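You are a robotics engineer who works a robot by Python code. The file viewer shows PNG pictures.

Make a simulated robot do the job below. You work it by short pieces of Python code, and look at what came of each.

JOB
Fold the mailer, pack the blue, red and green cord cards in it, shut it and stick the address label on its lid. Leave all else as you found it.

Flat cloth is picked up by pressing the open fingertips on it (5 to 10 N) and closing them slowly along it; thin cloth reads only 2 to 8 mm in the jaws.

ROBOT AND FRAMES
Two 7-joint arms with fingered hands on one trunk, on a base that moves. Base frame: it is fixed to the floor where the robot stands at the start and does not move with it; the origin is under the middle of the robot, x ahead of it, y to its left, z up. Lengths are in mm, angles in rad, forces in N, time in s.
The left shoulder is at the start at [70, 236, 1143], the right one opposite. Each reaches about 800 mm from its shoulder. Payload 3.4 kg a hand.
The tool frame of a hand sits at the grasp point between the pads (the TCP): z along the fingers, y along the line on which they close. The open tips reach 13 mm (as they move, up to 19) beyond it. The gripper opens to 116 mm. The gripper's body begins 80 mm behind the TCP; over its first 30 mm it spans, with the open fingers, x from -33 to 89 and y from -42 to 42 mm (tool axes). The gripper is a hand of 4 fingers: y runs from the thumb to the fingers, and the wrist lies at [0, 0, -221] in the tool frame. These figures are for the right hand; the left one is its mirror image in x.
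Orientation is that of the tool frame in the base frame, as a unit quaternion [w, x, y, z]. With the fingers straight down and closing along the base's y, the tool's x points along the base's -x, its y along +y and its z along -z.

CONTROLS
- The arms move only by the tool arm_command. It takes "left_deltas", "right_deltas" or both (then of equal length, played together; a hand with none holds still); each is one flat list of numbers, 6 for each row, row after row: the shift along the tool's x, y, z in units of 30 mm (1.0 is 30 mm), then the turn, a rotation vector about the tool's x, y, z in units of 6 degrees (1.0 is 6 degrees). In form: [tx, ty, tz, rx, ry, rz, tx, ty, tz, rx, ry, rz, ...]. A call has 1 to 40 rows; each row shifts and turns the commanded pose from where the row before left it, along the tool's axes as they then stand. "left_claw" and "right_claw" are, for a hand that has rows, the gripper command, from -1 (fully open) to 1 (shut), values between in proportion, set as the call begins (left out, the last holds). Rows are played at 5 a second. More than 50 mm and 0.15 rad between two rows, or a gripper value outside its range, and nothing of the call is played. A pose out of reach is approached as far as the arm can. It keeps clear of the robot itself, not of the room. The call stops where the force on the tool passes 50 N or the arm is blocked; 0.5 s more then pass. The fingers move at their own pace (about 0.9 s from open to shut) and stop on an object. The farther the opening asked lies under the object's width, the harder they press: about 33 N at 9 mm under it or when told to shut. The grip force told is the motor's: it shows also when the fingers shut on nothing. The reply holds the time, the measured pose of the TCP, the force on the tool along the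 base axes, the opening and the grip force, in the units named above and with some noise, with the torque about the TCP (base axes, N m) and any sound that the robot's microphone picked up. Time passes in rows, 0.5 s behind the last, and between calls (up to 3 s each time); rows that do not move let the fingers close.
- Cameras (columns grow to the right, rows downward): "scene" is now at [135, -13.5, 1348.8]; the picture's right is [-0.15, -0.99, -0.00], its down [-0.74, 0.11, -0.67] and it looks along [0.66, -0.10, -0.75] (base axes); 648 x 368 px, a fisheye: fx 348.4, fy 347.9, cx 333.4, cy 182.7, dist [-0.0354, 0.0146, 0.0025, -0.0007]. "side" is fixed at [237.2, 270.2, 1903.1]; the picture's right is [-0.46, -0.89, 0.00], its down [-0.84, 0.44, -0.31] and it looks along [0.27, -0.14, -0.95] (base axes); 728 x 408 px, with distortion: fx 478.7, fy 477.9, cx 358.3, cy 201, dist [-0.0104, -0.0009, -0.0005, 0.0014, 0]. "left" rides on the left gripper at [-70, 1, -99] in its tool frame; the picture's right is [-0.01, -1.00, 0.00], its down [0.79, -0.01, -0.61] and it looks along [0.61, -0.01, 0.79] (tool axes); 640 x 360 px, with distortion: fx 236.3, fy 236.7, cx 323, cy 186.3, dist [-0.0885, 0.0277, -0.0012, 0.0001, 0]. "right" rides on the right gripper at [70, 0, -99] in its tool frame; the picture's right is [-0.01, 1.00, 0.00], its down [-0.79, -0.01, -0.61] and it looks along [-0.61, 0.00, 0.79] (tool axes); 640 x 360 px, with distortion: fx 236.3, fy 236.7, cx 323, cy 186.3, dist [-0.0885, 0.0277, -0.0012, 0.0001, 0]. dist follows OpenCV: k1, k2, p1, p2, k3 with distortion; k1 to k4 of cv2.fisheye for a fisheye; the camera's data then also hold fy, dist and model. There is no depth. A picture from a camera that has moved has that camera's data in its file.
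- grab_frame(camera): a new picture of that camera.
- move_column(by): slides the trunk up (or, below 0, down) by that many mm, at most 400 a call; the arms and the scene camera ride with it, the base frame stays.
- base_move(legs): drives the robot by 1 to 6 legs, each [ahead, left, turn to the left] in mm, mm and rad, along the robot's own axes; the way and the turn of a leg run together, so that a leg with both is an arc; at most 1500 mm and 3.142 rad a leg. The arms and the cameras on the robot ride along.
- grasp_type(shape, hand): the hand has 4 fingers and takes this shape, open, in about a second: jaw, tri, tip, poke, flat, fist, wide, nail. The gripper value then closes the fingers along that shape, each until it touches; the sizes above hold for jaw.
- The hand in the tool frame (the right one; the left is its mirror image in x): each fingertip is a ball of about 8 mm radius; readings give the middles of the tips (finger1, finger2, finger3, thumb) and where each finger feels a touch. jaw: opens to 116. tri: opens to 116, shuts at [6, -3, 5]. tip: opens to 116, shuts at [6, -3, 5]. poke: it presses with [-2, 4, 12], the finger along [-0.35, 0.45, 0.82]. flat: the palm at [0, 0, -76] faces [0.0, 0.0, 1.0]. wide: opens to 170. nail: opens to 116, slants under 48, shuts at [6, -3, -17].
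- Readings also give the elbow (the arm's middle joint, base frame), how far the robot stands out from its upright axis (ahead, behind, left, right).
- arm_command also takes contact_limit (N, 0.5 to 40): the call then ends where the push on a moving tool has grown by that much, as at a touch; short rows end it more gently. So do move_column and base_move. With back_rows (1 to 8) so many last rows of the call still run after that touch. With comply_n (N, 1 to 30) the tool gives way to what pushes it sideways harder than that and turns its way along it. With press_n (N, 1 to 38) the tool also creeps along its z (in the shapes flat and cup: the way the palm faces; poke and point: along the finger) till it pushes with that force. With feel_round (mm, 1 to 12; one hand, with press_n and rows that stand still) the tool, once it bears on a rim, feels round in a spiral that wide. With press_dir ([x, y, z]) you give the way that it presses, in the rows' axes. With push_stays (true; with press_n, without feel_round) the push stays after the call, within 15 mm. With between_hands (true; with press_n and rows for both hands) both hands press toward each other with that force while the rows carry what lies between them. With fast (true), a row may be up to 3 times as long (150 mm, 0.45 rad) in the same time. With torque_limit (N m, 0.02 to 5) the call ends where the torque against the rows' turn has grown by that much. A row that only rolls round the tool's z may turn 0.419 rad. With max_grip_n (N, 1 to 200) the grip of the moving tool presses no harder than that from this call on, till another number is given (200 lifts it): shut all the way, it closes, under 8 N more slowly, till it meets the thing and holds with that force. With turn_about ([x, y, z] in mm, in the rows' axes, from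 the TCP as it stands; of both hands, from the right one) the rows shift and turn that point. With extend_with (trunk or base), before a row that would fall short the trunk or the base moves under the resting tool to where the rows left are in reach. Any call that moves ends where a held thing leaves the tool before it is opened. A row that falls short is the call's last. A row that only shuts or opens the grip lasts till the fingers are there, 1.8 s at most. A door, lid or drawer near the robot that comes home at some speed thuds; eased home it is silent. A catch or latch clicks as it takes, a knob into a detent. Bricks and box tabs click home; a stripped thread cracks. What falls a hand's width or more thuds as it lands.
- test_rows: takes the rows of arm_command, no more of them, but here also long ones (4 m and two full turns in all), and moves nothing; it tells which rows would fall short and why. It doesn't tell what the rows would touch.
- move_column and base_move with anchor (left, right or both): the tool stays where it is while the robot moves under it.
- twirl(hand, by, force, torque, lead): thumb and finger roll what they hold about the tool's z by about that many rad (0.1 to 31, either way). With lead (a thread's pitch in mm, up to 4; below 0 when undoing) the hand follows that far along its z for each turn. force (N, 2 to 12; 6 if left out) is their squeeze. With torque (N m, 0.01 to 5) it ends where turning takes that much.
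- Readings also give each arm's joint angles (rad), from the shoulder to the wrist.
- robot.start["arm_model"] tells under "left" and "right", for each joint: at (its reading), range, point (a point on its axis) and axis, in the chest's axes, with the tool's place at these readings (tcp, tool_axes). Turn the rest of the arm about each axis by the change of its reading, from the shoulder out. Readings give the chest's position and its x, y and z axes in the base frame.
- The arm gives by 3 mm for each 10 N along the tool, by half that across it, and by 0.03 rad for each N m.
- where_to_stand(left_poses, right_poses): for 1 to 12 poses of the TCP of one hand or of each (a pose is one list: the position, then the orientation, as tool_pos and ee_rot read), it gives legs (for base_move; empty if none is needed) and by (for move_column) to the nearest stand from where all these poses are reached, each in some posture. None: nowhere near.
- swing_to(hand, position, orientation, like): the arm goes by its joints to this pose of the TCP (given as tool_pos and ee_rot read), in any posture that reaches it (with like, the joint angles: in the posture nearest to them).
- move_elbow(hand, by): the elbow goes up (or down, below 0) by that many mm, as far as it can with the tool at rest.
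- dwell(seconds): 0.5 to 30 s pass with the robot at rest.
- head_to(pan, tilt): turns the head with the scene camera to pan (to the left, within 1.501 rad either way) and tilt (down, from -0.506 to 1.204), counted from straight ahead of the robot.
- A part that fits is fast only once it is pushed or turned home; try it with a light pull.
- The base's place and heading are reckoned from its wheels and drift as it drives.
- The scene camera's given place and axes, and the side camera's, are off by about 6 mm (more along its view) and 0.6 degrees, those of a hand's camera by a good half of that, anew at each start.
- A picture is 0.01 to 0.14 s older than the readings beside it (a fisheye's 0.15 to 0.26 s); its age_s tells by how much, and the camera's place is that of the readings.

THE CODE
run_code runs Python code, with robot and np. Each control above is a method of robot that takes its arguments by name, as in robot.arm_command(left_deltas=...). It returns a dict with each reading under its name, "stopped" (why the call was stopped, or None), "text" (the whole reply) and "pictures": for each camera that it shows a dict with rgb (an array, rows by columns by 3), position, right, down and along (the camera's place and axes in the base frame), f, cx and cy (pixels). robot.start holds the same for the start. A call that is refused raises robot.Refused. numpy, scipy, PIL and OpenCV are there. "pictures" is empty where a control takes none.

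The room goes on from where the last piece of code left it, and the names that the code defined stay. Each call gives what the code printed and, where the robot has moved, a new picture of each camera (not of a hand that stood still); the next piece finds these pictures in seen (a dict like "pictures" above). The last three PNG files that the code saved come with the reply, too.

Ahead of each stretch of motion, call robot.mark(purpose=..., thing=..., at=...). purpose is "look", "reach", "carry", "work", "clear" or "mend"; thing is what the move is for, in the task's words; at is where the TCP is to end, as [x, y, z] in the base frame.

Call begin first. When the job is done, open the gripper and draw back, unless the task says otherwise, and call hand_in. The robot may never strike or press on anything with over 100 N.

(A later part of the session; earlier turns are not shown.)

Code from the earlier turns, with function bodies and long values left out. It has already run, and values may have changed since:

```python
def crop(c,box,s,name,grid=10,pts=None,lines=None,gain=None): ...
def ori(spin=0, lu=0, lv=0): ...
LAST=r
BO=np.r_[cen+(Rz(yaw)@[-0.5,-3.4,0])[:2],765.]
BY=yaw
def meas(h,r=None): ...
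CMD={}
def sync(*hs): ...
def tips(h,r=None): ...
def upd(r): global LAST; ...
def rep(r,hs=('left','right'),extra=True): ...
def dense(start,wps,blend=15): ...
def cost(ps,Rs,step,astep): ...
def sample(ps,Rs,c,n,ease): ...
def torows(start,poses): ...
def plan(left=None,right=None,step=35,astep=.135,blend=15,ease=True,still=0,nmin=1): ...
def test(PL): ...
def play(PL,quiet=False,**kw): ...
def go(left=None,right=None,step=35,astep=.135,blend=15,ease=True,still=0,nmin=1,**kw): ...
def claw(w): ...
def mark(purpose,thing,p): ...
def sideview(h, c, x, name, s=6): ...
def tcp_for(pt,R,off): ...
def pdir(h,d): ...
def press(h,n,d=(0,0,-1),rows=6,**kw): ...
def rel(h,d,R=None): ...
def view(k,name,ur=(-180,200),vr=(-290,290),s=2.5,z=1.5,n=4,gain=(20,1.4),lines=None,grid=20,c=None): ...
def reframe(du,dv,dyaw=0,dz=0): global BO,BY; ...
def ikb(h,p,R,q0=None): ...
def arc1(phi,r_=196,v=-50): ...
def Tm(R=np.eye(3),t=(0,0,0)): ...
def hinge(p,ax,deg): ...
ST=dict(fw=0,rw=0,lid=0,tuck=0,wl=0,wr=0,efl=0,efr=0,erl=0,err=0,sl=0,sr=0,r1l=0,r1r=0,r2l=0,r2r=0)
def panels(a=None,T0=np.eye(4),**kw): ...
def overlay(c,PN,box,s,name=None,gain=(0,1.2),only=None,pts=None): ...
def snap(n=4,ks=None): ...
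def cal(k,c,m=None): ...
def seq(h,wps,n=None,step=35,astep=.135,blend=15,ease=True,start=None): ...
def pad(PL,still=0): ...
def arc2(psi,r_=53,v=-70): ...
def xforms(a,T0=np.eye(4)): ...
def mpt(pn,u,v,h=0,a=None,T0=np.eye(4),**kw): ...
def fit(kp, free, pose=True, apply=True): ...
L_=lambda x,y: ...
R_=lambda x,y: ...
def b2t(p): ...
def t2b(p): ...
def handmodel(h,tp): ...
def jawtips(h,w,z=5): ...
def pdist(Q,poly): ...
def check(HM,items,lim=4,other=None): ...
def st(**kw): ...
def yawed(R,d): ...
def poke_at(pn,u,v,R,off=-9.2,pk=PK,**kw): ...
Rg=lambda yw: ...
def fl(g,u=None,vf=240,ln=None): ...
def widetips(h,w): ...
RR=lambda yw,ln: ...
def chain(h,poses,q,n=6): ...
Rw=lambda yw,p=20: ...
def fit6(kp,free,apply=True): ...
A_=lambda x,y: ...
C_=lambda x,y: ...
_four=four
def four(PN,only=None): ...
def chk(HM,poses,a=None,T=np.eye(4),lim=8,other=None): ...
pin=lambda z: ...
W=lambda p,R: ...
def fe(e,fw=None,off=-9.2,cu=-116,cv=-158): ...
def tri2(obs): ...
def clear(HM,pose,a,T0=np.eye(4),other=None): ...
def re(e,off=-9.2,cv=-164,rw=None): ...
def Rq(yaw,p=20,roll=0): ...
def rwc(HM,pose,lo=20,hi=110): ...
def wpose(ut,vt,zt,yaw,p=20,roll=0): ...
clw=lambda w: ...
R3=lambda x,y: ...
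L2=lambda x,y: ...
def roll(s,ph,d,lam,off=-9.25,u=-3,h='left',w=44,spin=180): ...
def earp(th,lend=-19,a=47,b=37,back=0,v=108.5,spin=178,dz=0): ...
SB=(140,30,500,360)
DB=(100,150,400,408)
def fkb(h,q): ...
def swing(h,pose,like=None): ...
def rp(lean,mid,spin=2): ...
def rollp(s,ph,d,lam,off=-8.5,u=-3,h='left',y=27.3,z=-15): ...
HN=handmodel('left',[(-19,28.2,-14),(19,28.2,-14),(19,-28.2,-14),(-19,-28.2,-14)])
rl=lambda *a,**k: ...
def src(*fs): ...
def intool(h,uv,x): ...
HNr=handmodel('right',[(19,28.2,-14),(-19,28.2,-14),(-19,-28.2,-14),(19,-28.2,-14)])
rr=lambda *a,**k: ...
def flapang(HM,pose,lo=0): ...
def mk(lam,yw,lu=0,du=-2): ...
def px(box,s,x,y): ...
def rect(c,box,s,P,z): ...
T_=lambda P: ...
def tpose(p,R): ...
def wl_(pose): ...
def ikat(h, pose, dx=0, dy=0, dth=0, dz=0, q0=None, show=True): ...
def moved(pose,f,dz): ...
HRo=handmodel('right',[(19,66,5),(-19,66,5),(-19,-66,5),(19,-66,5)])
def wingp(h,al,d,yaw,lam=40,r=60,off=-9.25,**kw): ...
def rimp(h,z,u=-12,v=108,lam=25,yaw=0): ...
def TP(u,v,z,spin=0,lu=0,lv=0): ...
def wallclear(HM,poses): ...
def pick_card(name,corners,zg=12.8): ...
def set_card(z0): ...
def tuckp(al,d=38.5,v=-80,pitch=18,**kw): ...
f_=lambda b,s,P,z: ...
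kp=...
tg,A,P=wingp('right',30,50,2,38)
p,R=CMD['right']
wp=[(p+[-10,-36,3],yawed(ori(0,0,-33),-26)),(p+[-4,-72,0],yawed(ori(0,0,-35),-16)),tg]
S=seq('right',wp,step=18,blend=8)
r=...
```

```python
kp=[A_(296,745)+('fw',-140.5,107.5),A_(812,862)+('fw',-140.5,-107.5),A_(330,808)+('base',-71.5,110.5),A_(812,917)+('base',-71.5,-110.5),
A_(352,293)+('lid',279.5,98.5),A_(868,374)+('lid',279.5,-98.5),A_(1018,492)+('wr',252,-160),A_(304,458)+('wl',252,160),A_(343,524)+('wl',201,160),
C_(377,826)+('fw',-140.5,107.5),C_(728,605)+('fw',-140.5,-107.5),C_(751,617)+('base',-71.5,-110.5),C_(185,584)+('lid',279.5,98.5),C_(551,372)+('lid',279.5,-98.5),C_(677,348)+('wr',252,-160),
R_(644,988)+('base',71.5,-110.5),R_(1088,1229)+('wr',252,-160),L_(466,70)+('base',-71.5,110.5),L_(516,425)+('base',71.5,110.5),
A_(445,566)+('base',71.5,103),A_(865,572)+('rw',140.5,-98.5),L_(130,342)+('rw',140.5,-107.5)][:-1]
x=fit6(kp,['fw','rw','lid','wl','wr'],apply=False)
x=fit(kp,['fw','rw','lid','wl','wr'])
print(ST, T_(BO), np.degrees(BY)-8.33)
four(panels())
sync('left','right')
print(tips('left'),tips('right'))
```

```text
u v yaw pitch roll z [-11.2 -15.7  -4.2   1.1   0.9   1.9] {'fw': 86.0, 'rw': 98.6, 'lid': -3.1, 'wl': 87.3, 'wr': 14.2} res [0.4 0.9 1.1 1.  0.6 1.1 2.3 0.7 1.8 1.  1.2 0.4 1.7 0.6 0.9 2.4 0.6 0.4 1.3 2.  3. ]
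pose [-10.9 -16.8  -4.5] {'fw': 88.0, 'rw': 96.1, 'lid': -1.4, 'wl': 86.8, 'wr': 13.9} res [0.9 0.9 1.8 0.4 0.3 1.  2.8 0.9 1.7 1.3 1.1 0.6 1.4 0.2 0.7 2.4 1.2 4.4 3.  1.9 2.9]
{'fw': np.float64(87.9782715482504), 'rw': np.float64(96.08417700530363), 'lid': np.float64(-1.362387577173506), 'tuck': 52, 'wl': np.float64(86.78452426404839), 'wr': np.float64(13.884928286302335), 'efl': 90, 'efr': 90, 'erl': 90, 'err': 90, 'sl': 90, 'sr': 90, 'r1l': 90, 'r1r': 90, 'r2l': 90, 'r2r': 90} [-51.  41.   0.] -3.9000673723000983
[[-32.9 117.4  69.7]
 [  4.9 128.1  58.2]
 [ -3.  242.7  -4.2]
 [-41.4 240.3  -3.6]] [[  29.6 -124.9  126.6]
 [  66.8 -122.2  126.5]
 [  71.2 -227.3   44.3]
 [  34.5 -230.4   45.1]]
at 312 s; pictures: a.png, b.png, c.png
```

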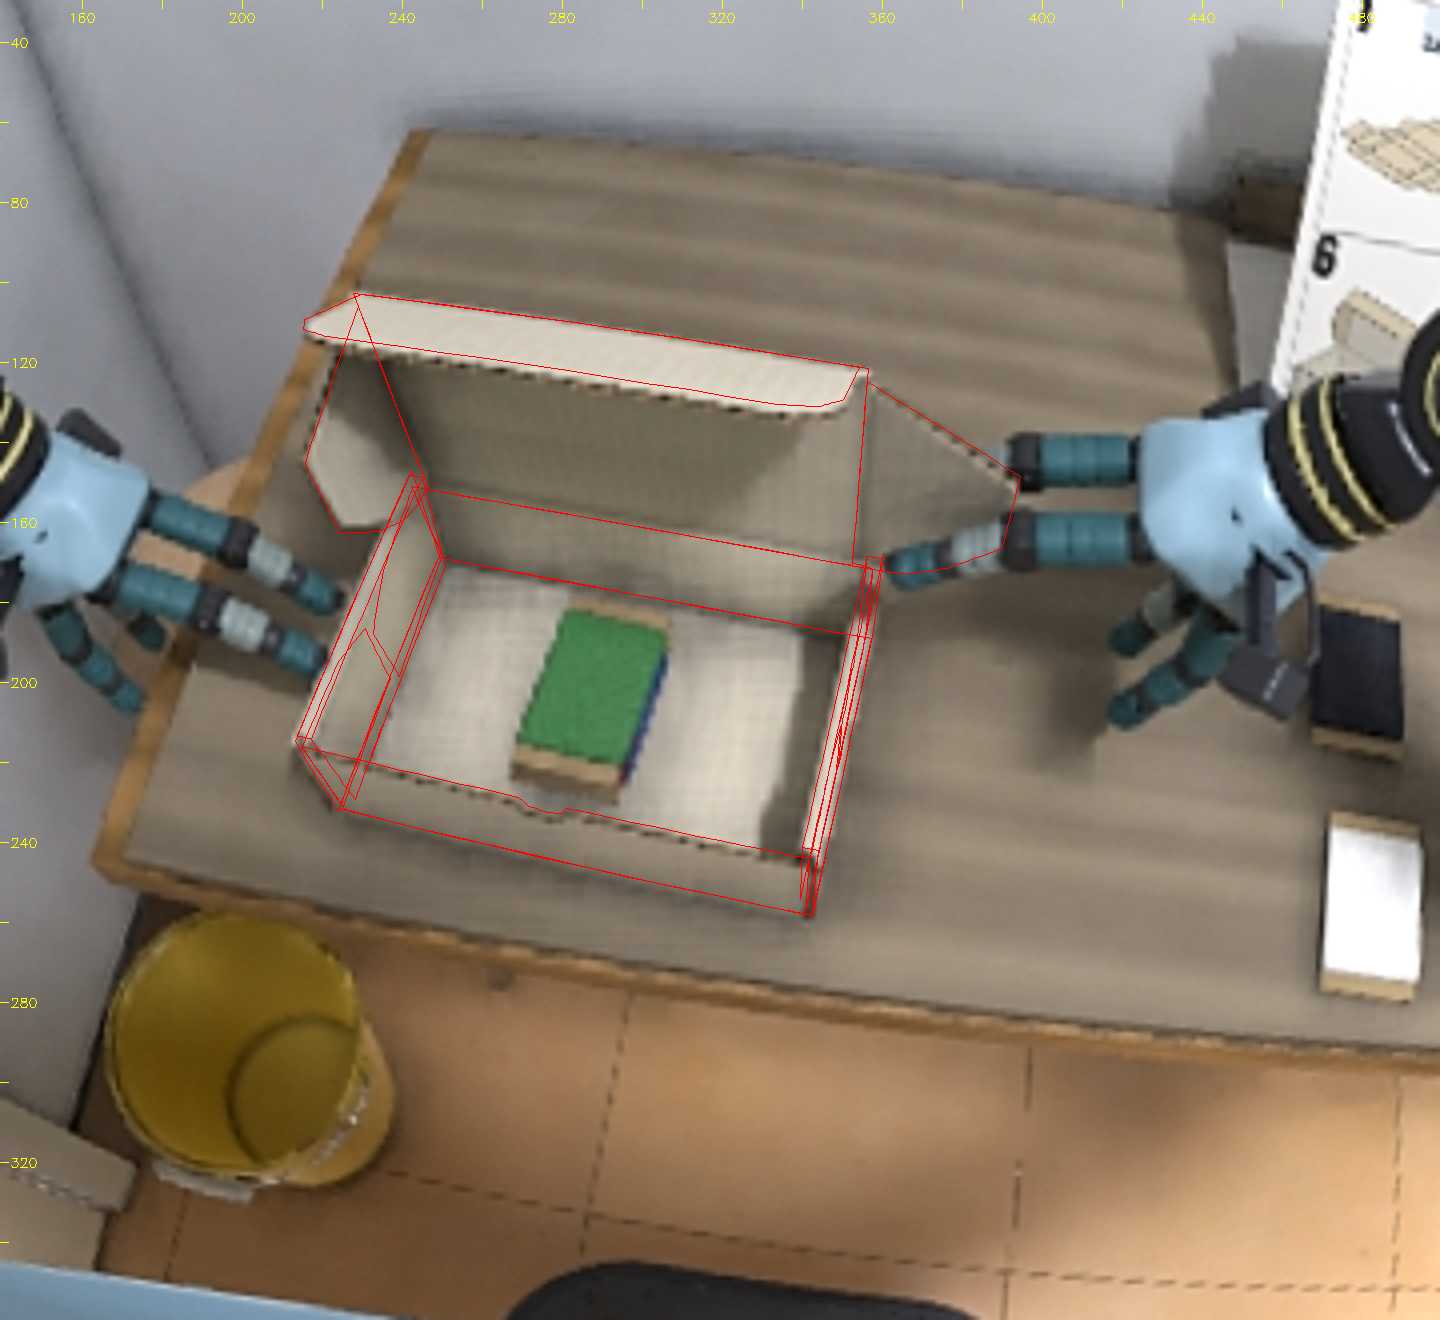

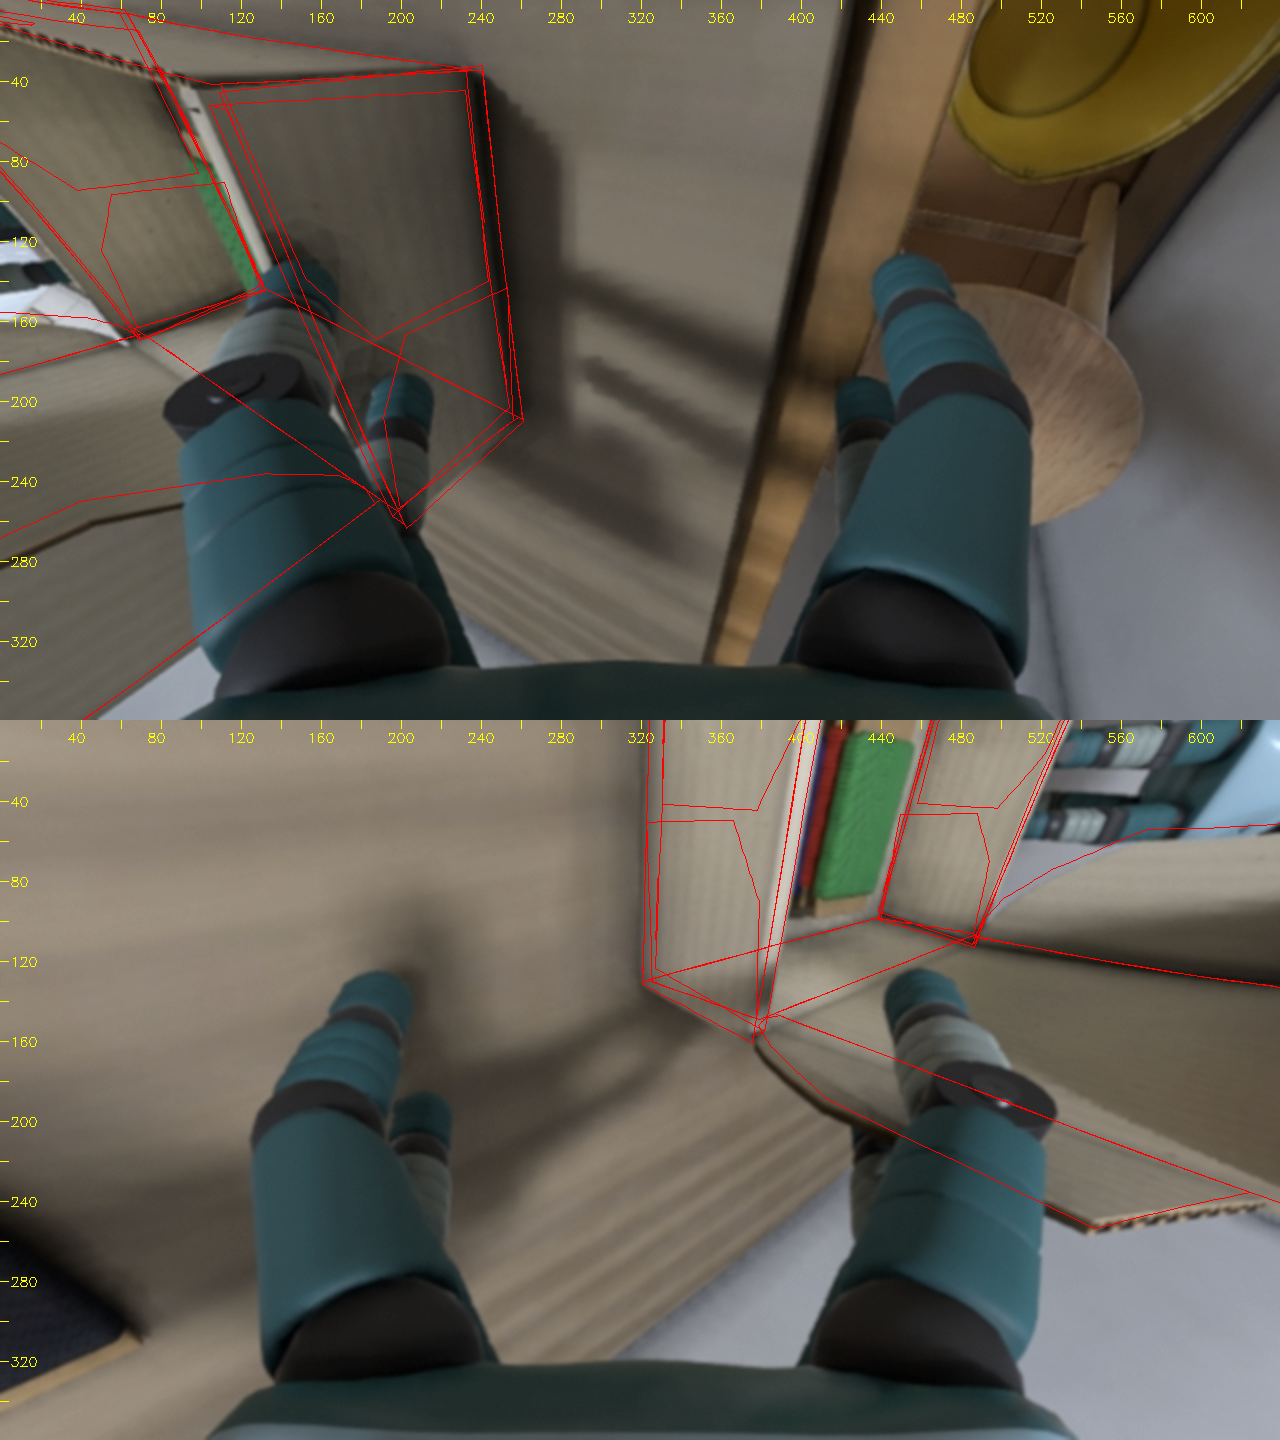

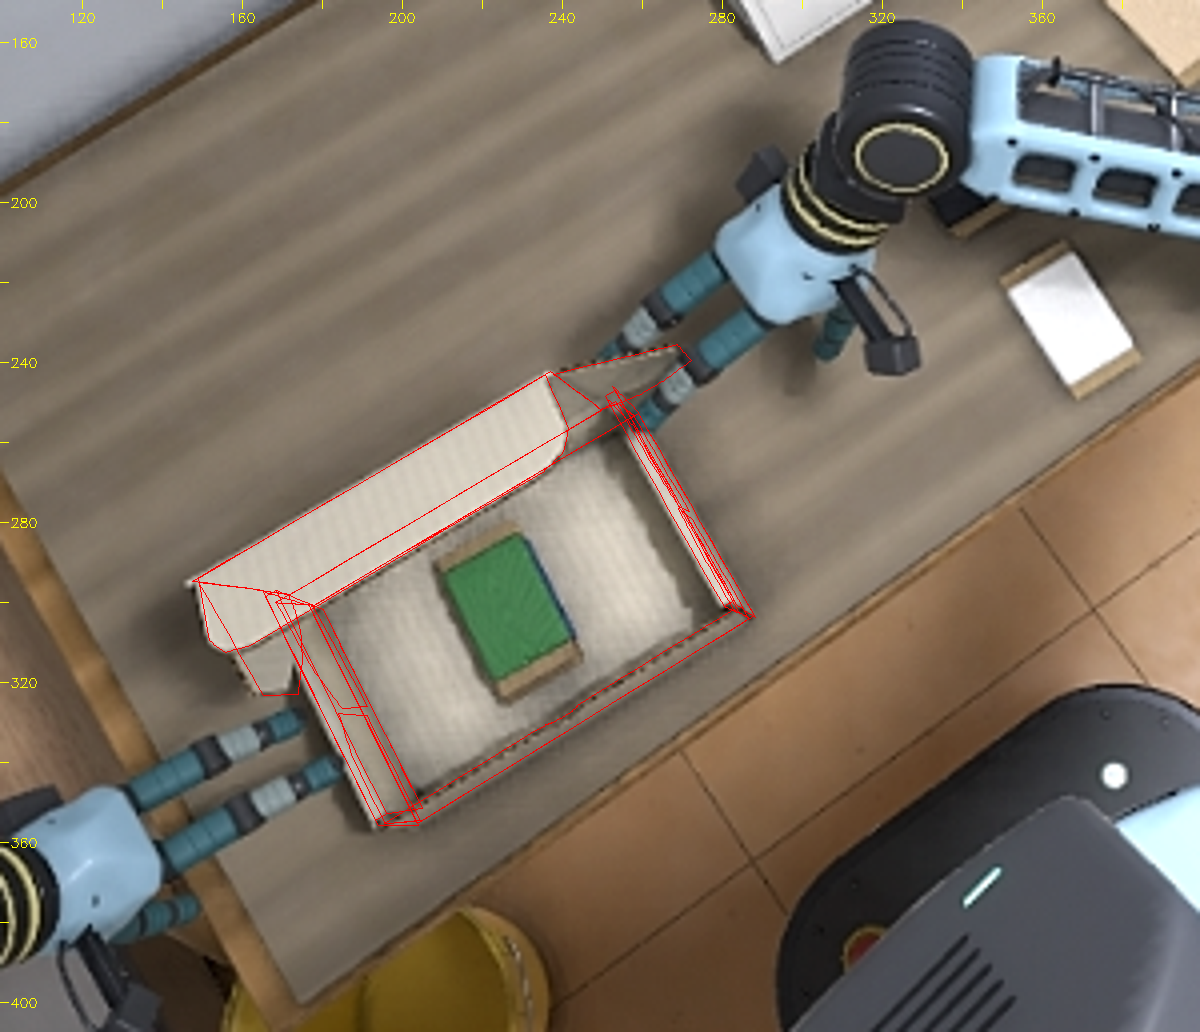

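```python
def tipsof(HM): 
    C,r_,nm=HM; return np.array([C[i*15+14] for i in range(4)])
print(tipsof(HNr),tipsof(HN))
ST.update(tuck=56)
HNl=handmodel('left',tipsof(HNr)*[-1,1,1]); HNs=handmodel('left',[(-19,12,-21.5),(19,12,-21.5),(19,-12,-21.5),(-19,-12,-21.5)])
print(CMD['left'][0],CMD['left'][1], LAST['left_wrist_force'])
for lu,lv in [(0,12),(0,18),(-5,18),(-8,22)]:
    R=ori(180,lu,lv); g=(tcp_for((-36,107.3,50),R,(0,0,-21.5)),R)
    print(lu,lv,g[0]); ikb('left',*g); chk(HNs,[g],lim=14); chk(HNs,[g],a=st(lid=10,rw=95),lim=14); chk(HNl,[g],lim=8)
```

```text
[[ 19.   28.2 -14. ]
 [-19.   28.2 -14. ]
 [-19.  -28.2 -14. ]
 [ 19.  -28.2 -14. ]] [[-19.   28.2 -14. ]
 [ 19.   28.2 -14. ]
 [ 19.  -28.2 -14. ]
 [-19.  -28.2 -14. ]]
[-18.4 186.5  31.7] [[ 1.   0.1  0. ]
 [ 0.1 -0.9 -0.5]
 [-0.   0.5 -0.9]] [-1.0, 0.4, 11.5]
0 12 [-36.  102.8  29. ]
left [-36. 103.  29.] [0.78, 1.2, -1.14, 2.07, -1.81, 1.28, 2.32] err 0.0 0.0 elbow [-267.2  339.6  301.1] margin 0.44
  body-wl -2@0; f0t-r2l -1@0; f1t-r2l -1@0; f2t-sl -1@0; f3t-sl -1@0; f2t-efl 2@0; f3t-efl 2@0; f0t-efl 3@0; f1t-efl 3@0; wrist-wl 4@0; f0t-sl 6@0; f1t-sl 6@0; f2t-r2l 6@0; f3t-r2l 6@0; f0m-fw 8@0; f1p-wl 8@0; pod-wl 8@0; f0t-fw 8@0; f0t-r1l 10@0; f1t-r1l 10@0; f0p-fw 10@0; f2t-erl 10@0; f1t-erl 12@0; f0m-r2l 12@0; f1m-r2l 12@0; motor-tuck 12@0; f3t-fw 12@0; f0m-r1l 13@0; f1m-r1l 13@0
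  body-wl -16@0; wrist-wl -6@0; f0t-r2l -1@0; f1t-r2l -1@0; f1p-wl -1@0; f2t-sl -1@0; f3t-sl -1@0; f2t-efl 2@0; f3t-efl 2@0; f0t-efl 3@0; f1t-efl 3@0; motor-tuck 4@0; f0t-sl 6@0; f1t-sl 6@0; f2t-r2l 6@0; f3t-r2l 6@0; f0m-fw 8@0; f0t-fw 8@0; pod-wl 9@0; f0t-r1l 10@0; f1t-r1l 10@0; f0p-fw 10@0; f2t-erl 11@0; f1t-erl 12@0; f0m-r2l 12@0; f1m-r2l 12@0; f3t-fw 12@0; f0m-r1l 13@0; f1m-r1l 13@0
  body-wl -2@0; wrist-wl 4@0; f0m-fw 8@0
0 18 [-36.  100.7  29.6]
left [-36. 101.  30.] [0.8, 1.25, -1.18, 2.05, -1.68, 1.17, 2.22] err 0.0 0.0 elbow [-274.9  344.8  310.6] margin 0.47
  f0t-r2l -1@0; f1t-r2l -1@0; f2t-sl -1@0; f3t-sl -1@0; body-wl 0@0; f2t-efl 2@0; f3t-efl 2@0; f0t-efl 2@0; f1t-efl 2@0; f1p-wl 5@0; f0t-sl 5@0; f1t-sl 5@0; f2t-r2l 6@0; f3t-r2l 6@0; f0m-fw 8@0; f0t-r1l 8@0; f1t-r1l 8@0; f0t-fw 8@0; f2t-erl 10@0; f0m-r2l 10@0; f1m-r2l 10@0; f0m-r1l 11@0; f1m-r1l 11@0; f1t-erl 12@0; f3t-fw 12@0; wrist-wl 13@0; f0p-fw 13@0; f0m-efl 14@0
  body-wl -11@0; f1p-wl -5@0; f0t-r2l -1@0; f1t-r2l -1@0; f2t-sl -1@0; f3t-sl -1@0; f2t-efl 2@0; f3t-efl 2@0; f0t-efl 2@0; f1t-efl 2@0; wrist-wl 5@0; f0t-sl 5@0; f1t-sl 5@0; f2t-r2l 6@0; f3t-r2l 6@0; f0m-fw 8@0; f0t-r1l 8@0; f1t-r1l 8@0; f0t-fw 8@0; f0m-r2l 10@0; f1m-r2l 10@0; f2t-erl 11@0; f0m-r1l 11@0; f1m-r1l 11@0; f3t-fw 12@0; f1t-erl 12@0; f0p-fw 13@0; f0m-efl 14@0
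  body-wl 0@0; f1p-wl 5@0; f0m-fw 8@0
-5 18 [-34.2 100.7  29.6]
left [-34. 101.  30.] [0.56, 1.27, -0.95, 2.11, -1.79, 1.14, 2.22] err 0.0 0.0 elbow [-292.7  346.4  301.2] margin 0.41
  f0t-r2l -1@0; f1t-r2l -1@0; f2t-sl -1@0; f3t-sl -1@0; f2t-efl 2@0; f3t-efl 2@0; f0t-efl 2@0; f1t-efl 2@0; f0t-sl 5@0; f1t-sl 5@0; f2t-r2l 6@0; f3t-r2l 6@0; f0m-fw 6@0; body-wl 7@0; f1t-r1l 7@0; f0t-fw 7@0; f0t-r1l 9@0; f0p-fw 10@0; f2t-erl 10@0; f1p-wl 10@0; f0m-r2l 10@0; f1m-r2l 10@0; f1m-r1l 11@0; f0m-r1l 11@0; f3t-fw 12@0; f1t-erl 13@0; f0m-efl 14@0
  body-wl -5@0; f0t-r2l -1@0; f1t-r2l -1@0; f2t-sl -1@0; f3t-sl -1@0; f1p-wl -0@0; f2t-efl 2@0; f3t-efl 2@0; f0t-efl 2@0; f1t-efl 2@0; f0t-sl 5@0; f1t-sl 5@0; f2t-r2l 6@0; f3t-r2l 6@0; f0m-fw 6@0; f1t-r1l 7@0; f0t-fw 7@0; wrist-wl 8@0; f0t-r1l 9@0; f0p-fw 10@0; f0m-r2l 10@0; f1m-r2l 10@0; f2t-erl 10@0; f1m-r1l 11@0; f0m-r1l 11@0; f3t-fw 12@0; f1t-erl 13@0; f0m-efl 14@0
  f0m-fw 6@0; body-wl 7@0; f0t-fw 7@0
-8 22 [-33.2  99.2  30.3]
left [-33.  99.  30.] [0.58, 1.33, -1.01, 2.12, -1.72, 0.99, 2.15] err 0.0 0.0 elbow [-301.6  351.9  315. ] margin 0.4
  f0t-r2l -1@0; f1t-r2l -1@0; f2t-sl -1@0; f3t-sl -1@0; f2t-efl 2@0; f3t-efl 2@0; f0t-efl 2@0; f1t-efl 2@0; f0m-fw 5@0; f0t-sl 5@0; f1t-sl 5@0; f1t-r1l 5@0; f2t-r2l 5@0; f3t-r2l 5@0; f0t-fw 7@0; f0t-r1l 8@0; f0m-r2l 9@0; f1m-r2l 9@0; f1m-r1l 9@0; f0p-fw 10@0; f2t-erl 10@0; f0m-r1l 10@0; body-wl 12@0; f3t-fw 13@0; f0m-efl 13@0; f1p-wl 13@0; f1m-efl 14@0; f1t-erl 14@0
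  f0t-r2l -1@0; f1t-r2l -1@0; f2t-sl -1@0; f3t-sl -1@0; body-wl 1@0; f2t-efl 2@0; f3t-efl 2@0; f0t-efl 2@0; f1t-efl 2@0; f1p-wl 3@0; f0m-fw 5@0; f0t-sl 5@0; f1t-sl 5@0; f1t-r1l 5@0; f2t-r2l 5@0; f3t-r2l 5@0; f0t-fw 7@0; f0t-r1l 8@0; f0m-r2l 9@0; f1m-r2l 9@0; f1m-r1l 9@0; f0p-fw 10@0; f0m-r1l 10@0; f2t-erl 10@0; f3t-fw 13@0; f0m-efl 13@0; f1m-efl 14@0; f1t-erl 14@0
  f0m-fw 5@0; f0t-fw 7@0
at 312 s; pictures: none, as the robot has not moved
```

```python
def chk2(HM,poses,a=None,lim=10,skip=(),other=None):
    best={}
    for i,p in enumerate(poses):
        for k,d in clear(HM,p,a or ST,np.eye(4),other=other).items():
            if k[1] in skip: continue
            if d<best.get(k,(1e9,))[0]: best[k]=(d,i)
    print('  '+'; '.join('%s-%s %.0f@%s'%(*k,d,l) for k,(d,l) in sorted(best.items(),key=lambda x:x[1][0]) if d<lim))
SK=('sl','r1l','r2l','efl','erl')
for u,lu,lv in [(-34,-14,10),(-34,-16,8),(-35,-12,12),(-33,-18,6)]:
    R=ori(180,lu,lv); g=(tcp_for((u,107.3,54),R,(0,0,-21.5)),R)
    print(lu,lv,g[0]); ikb('left',*g); chk2(HNs,[g],lim=14,skip=SK); chk2(HNs,[g],a=st(lid=9,rw=95),lim=14,skip=SK); chk2(HNl,[g],lim=8)
```

```text
-14 10 [-28.9 103.6  33.5]
left [-29. 104.  33.] [0.15, 1.14, -0.53, 2.25, -2.16, 1.28, 2.32] err 0.0 0.0 elbow [-318.2  333.8  259.2] margin 0.27
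  f0m-fw 4@0; f0p-fw 4@0; pod-wl 6@0; f0t-fw 9@0
  f0m-fw 4@0; pod-wl 4@0; f0p-fw 4@0; body-wl 5@0; f0t-fw 9@0; wrist-wl 9@0; f1p-wl 11@0
  f0m-fw 5@0; pod-wl 6@0; f0p-fw 8@0
-16 8 [-28.1 104.3  33.5]
left [-28. 104.  34.] [0.12, 1.13, -0.52, 2.27, -2.24, 1.29, 2.34] err 0.0 0.0 elbow [-321.3  331.7  254.4] margin 0.24
  f0p-fw 3@0; f0m-fw 3@0; pod-wl 5@0; f0t-fw 9@0
  pod-wl 1@0; f0p-fw 3@0; f0m-fw 3@0; f0t-fw 9@0; body-wl 9@0; wrist-wl 11@0
  f0m-fw 4@0; f0p-fw 5@0; pod-wl 5@0
-12 12 [-30.6 102.8  33.4]
left [-31. 103.  33.] [0.19, 1.17, -0.56, 2.22, -2.08, 1.26, 2.29] err 0.0 0.0 elbow [-315.   336.5  265.7] margin 0.29
  f0m-fw 5@0; f0p-fw 6@0; f0t-fw 8@0; pod-wl 9@0; f3t-fw 14@0
  body-wl 2@0; f0m-fw 5@0; f0p-fw 6@0; f0t-fw 8@0; pod-wl 8@0; f1p-wl 9@0; wrist-wl 9@0; f3t-fw 14@0
  f0m-fw 5@0; f0t-fw 8@0
-18 6 [-26.4 105.1  33.7]
left [-26. 105.  34.] [0.11, 1.12, -0.52, 2.3, -2.32, 1.3, 2.38] err 0.0 0.0 elbow [-322.6  330.1  251.2] margin 0.22
  f0p-fw 3@0; f0m-fw 4@0; pod-wl 5@0; f0t-fw 10@0
  pod-wl -3@0; f0p-fw 3@0; f0m-fw 4@0; f0t-fw 10@0; body-wl 12@0; wrist-wl 12@0
  f0m-fw 3@0; f0p-fw 4@0; pod-wl 5@0
at 312 s; pictures: none, as the robot has not moved
```

```python
RL=ori(180,-12,12); gL=(tcp_for((-34,107.3,54),RL,(0,0,-21.5)),RL)
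p,R=CMD['left']
S1=seq('left',[(p+[0,2,30],R)],n=3,ease=False)
tgR=wingp('right',14,53,6.5,38,r=63,off=-12.5)[0]; print(CMD['right'][0],tgR[0])
r=test({'left':S1})
mark('mend','mailer: take hold of its left wall again',gL[0])
r=play({'left':S1}); sync('left'); print(tips('left'))
wp=[((-27,158,80),ori(180,-5,20)),((-37,112,80),ori(180,-11,13)),(gL[0]+[-4,4,30],RL)]
S2=seq('left',wp,step=30,blend=10); D=seq('left',wp,n=30,blend=10); chk2(HNl,D,lim=14)
SR=seq('right',[tgR],n=len(S2)); chk2(HRo,SR,lim=14)
r=test({'left':S2,'right':SR})
```

```text
[  50.9 -179.2   89.9] [  33.2 -205.5   95.6]
3 rows; every row is in reach
left fingertips at the last pose, as now bent (base frame): [[446.0, 598.0, 857.0], [483.0, 611.0, 846.0], [465.0, 727.0, 787.0], [427.0, 721.0, 787.0]]
t 313.0 stopped: None
  left p [-19.  186.9  57.8] cmd-p [0.6 1.6 3.9] ang 1.4 F [ 0.8 -1.  -0.3] w 115.9 g 0.0 q [0.73, 1.44, -1.05, 1.85, -1.28, 1.14, 1.82]
   | left joints allow a turn about the tool's z of: [4.712, -1.047]
[[-33.5 124.2  83.5]
 [  4.3 128.   82.9]
 [ -3.5 244.   23.4]
 [-41.9 241.6  23.8]]
  f1p-wl 1@14; f1m-wl 3@14; f1t-wl 9@18; f0t-fw 10@29
  f0m-wr 2@0; f0p-wr 3@0; f1t-wr 3@4; f1m-wr 5@3; f0t-wr 10@0; f1p-wr 14@1
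5 rows; every row is in reach
left fingertips at the last pose, as now bent (base frame): [[432.0, 520.0, 831.0], [469.0, 523.0, 839.0], [464.0, 652.0, 812.0], [427.0, 649.0, 804.0]]
right fingertips at the last pose, as now bent (base frame): [[519.0, 336.0, 896.0], [557.0, 334.0, 897.0], [553.0, 230.0, 815.0], [515.0, 231.0, 816.0]]
at 313 s; pictures: scene, left, side
```

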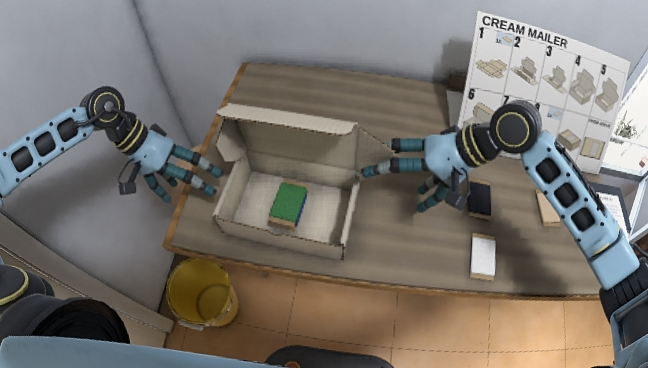

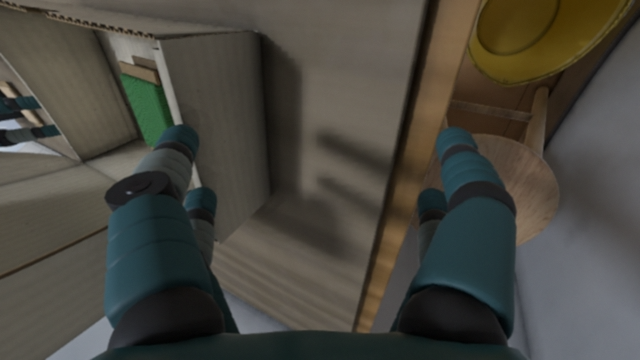

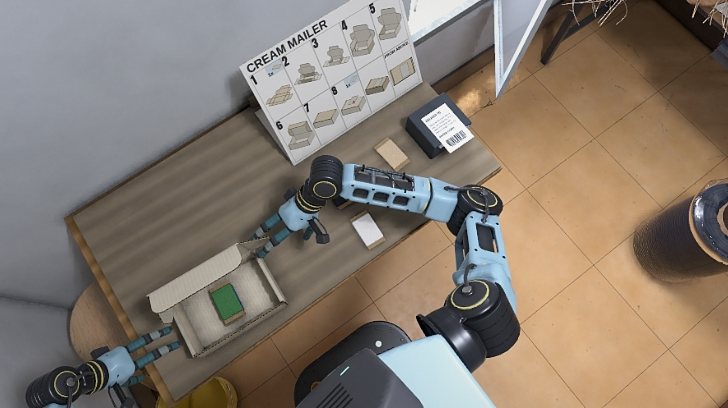

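```python
snap(3); four(panels())
```

```text
at 313 s; pictures: a.png, b.png, c.png
```

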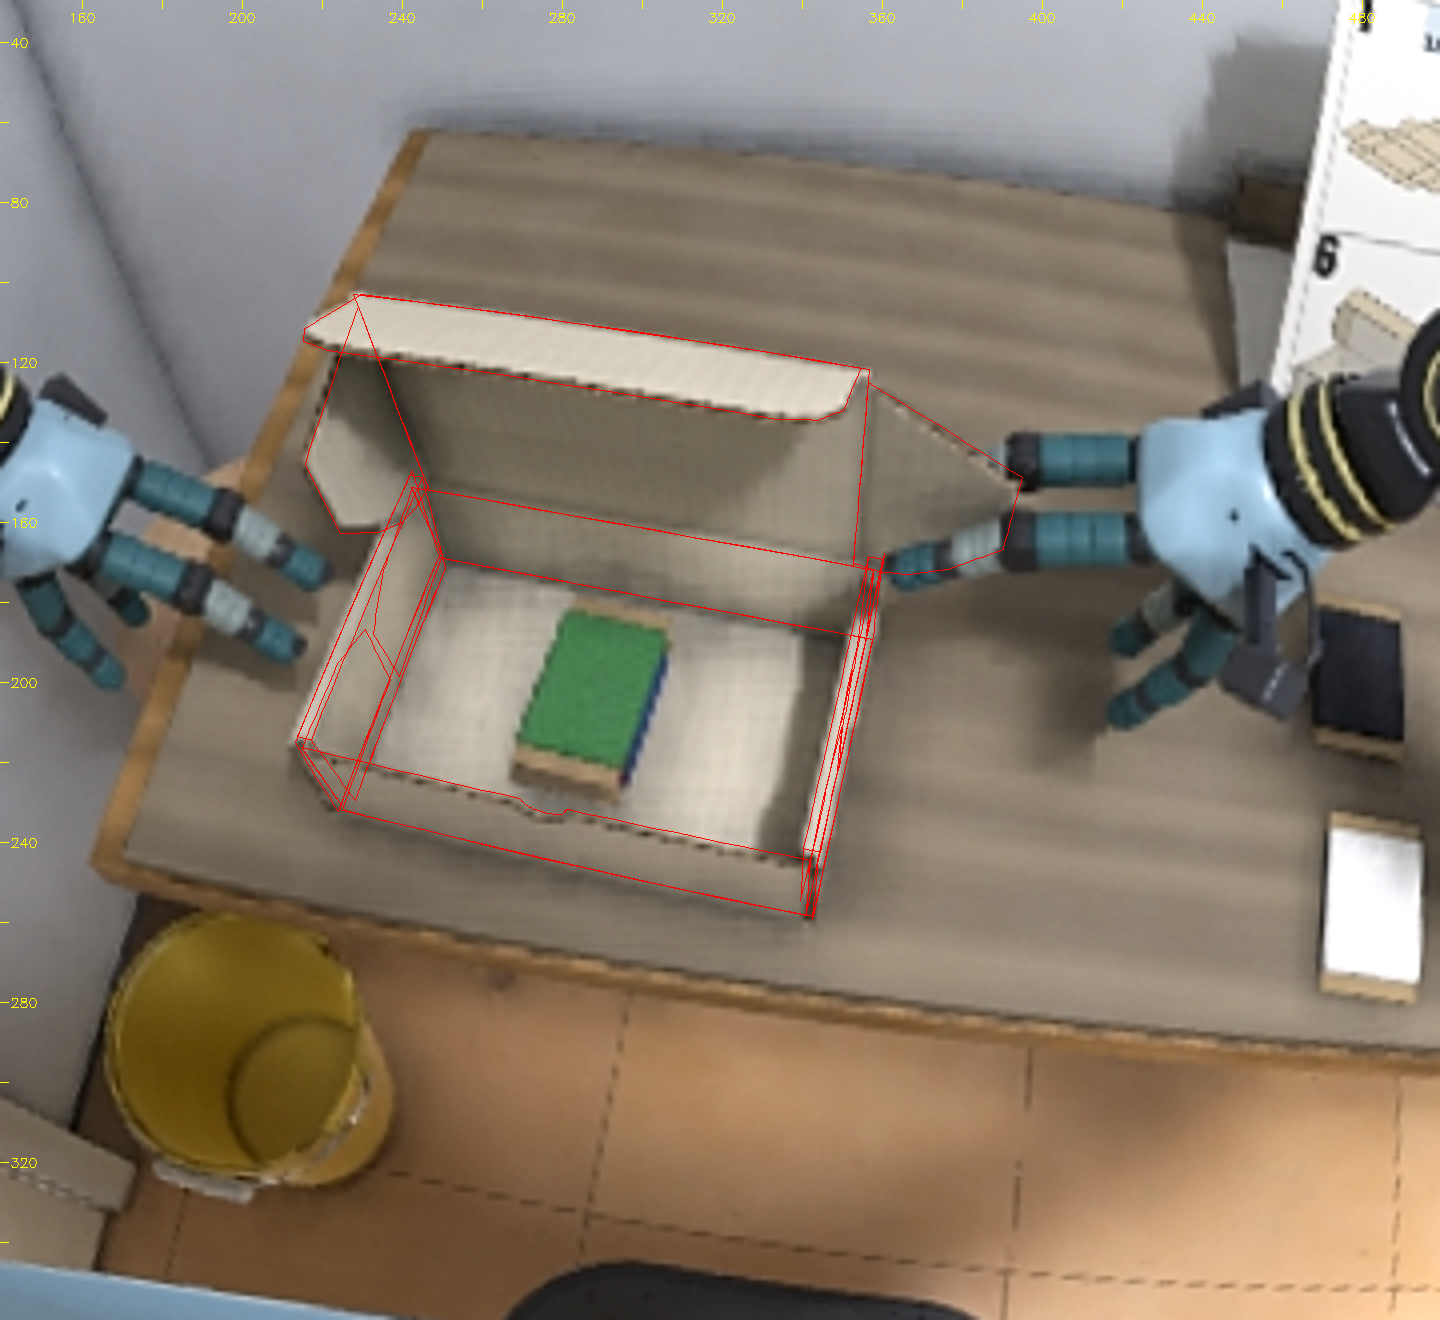

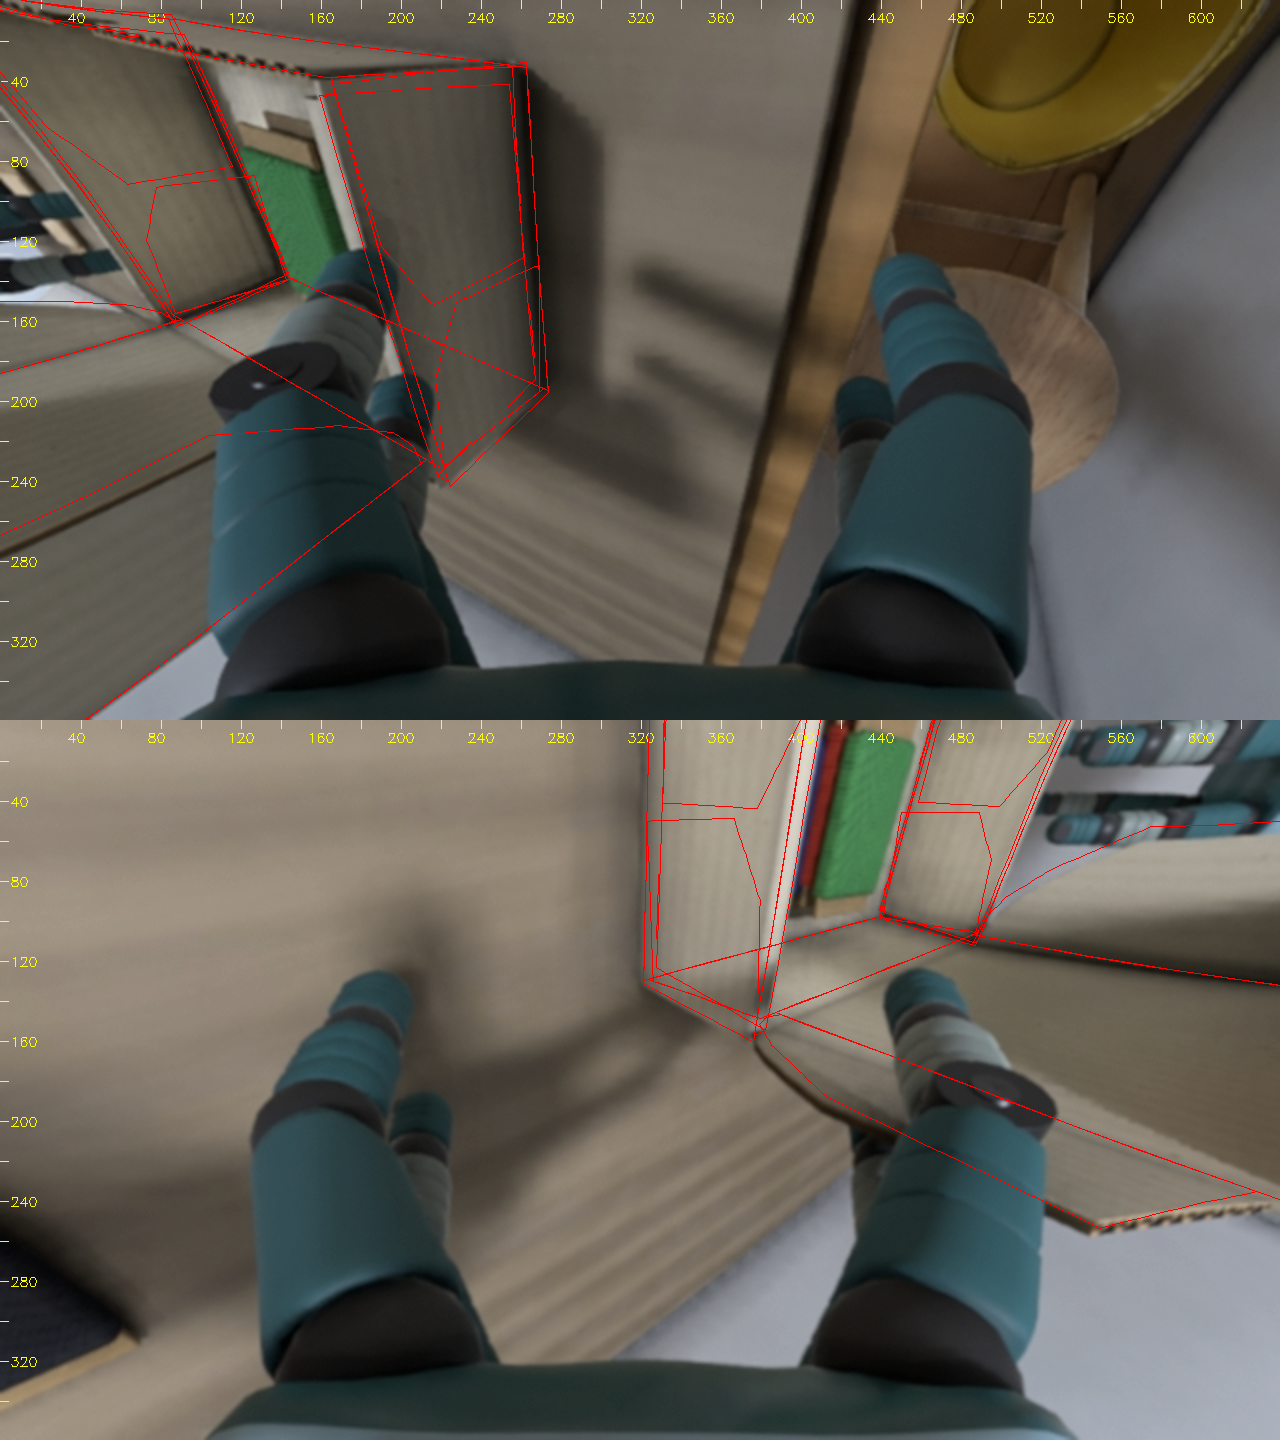

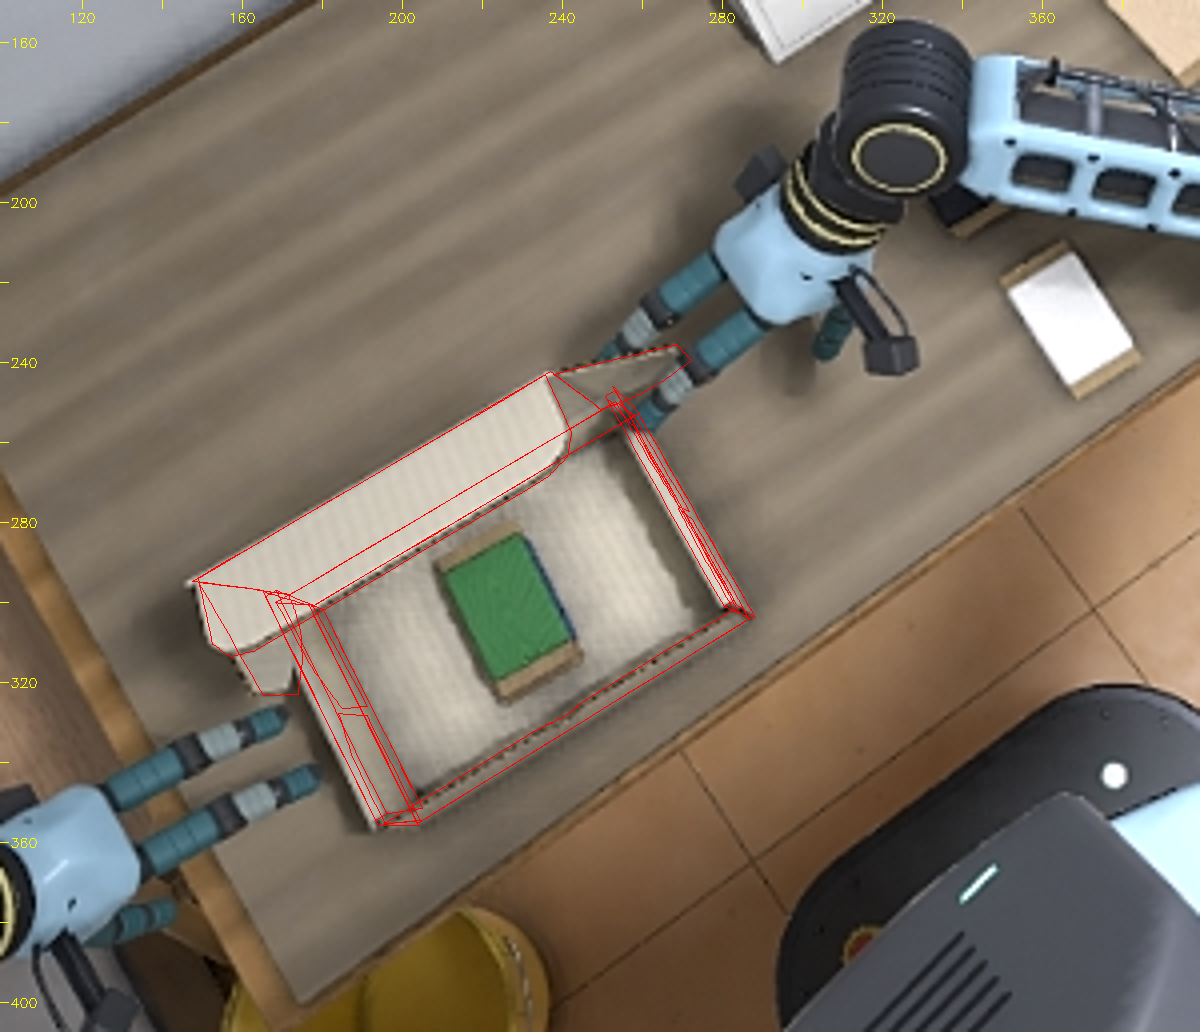

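```python
ST.update(rw=93.5,lid=2.3)
wp=[((-42,160,78),ori(180,-6,21)),((-48,114,77),ori(180,-11,14)),(gL[0]+[-6,2.5,27],RL),gL]
S2=seq('left',wp,step=26,blend=10); D=seq('left',wp,n=40,blend=10); chk2(HNl,D,lim=14)
tgR=wingp('right',14,53,6.5,38,r=63,off=-12.5)[0]
SR=seq('right',[tgR],n=5); chk2(HRo,SR,lim=14)
PL=pad({'left':S2,'right':SR}); r=test(PL)
mn=min(min(clear(HNl,p_,ST).values()) for p_ in D); print(mn)
if 'every row' in r['text'] and mn>4:
    r=play(PL,left_claw=claw(46)); print(tips('left'),tips('right'))
    snap(2); four(panels())
```

```text
f0m-fw 6@37; f0t-fw 6@30; pod-wl 9@39; f0p-fw 10@39; f0t-r2l 13@29; f0t-r1l 13@29; f2t-sl 14@39; f3t-sl 14@39
  f1t-wr 3@0; f0m-wr 3@0; f0p-wr 4@0; f1m-wr 5@3; f0t-wr 11@0; f1p-wr 13@0
7 rows; every row is in reach
left fingertips at the last pose, as now bent (base frame): [[436.0, 517.0, 801.0], [473.0, 520.0, 809.0], [468.0, 649.0, 782.0], [431.0, 646.0, 774.0]]
right fingertips at the last pose, as now bent (base frame): [[521.0, 336.0, 897.0], [559.0, 334.0, 897.0], [555.0, 230.0, 815.0], [517.0, 231.0, 816.0]]
5.507700085079285
t 314.9 stopped: None
  left p [-28.  103.6  33.3] cmd-p [-1.7 -0.8  0.1] ang 0.1 F [0.  0.  0.4] w 46.4 g 0.0 q [0.67, 1.32, -1.1, 2.22, -2.0, 1.07, 2.38]
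  right p [  34.9 -206.1   95.3] cmd-p [0.2 0.6 0.5] ang 0.3 F [ 0.2 -0.2  0. ] w 115.7 g 0.1 q [0.56, 0.84, -0.77, 2.04, 1.33, -1.2, -0.56]
   | left joints allow a turn about the tool's z of: [5.411, -0.524]
   | right joints allow a turn about the tool's z of: [3.665, -2.443]
[[-50.1  79.3  47.5]
 [-12.9  80.   55.7]
 [-11.3 133.3  45.8]
 [-48.  133.3  37.5]] [[  22.4 -148.8  131.7]
 [  60.5 -154.6  132.6]
 [  47.4 -257.    50. ]
 [  10.7 -254.1   50.6]]
at 315 s; pictures: scene, right, left, side, a.png, b.png, c.png
```

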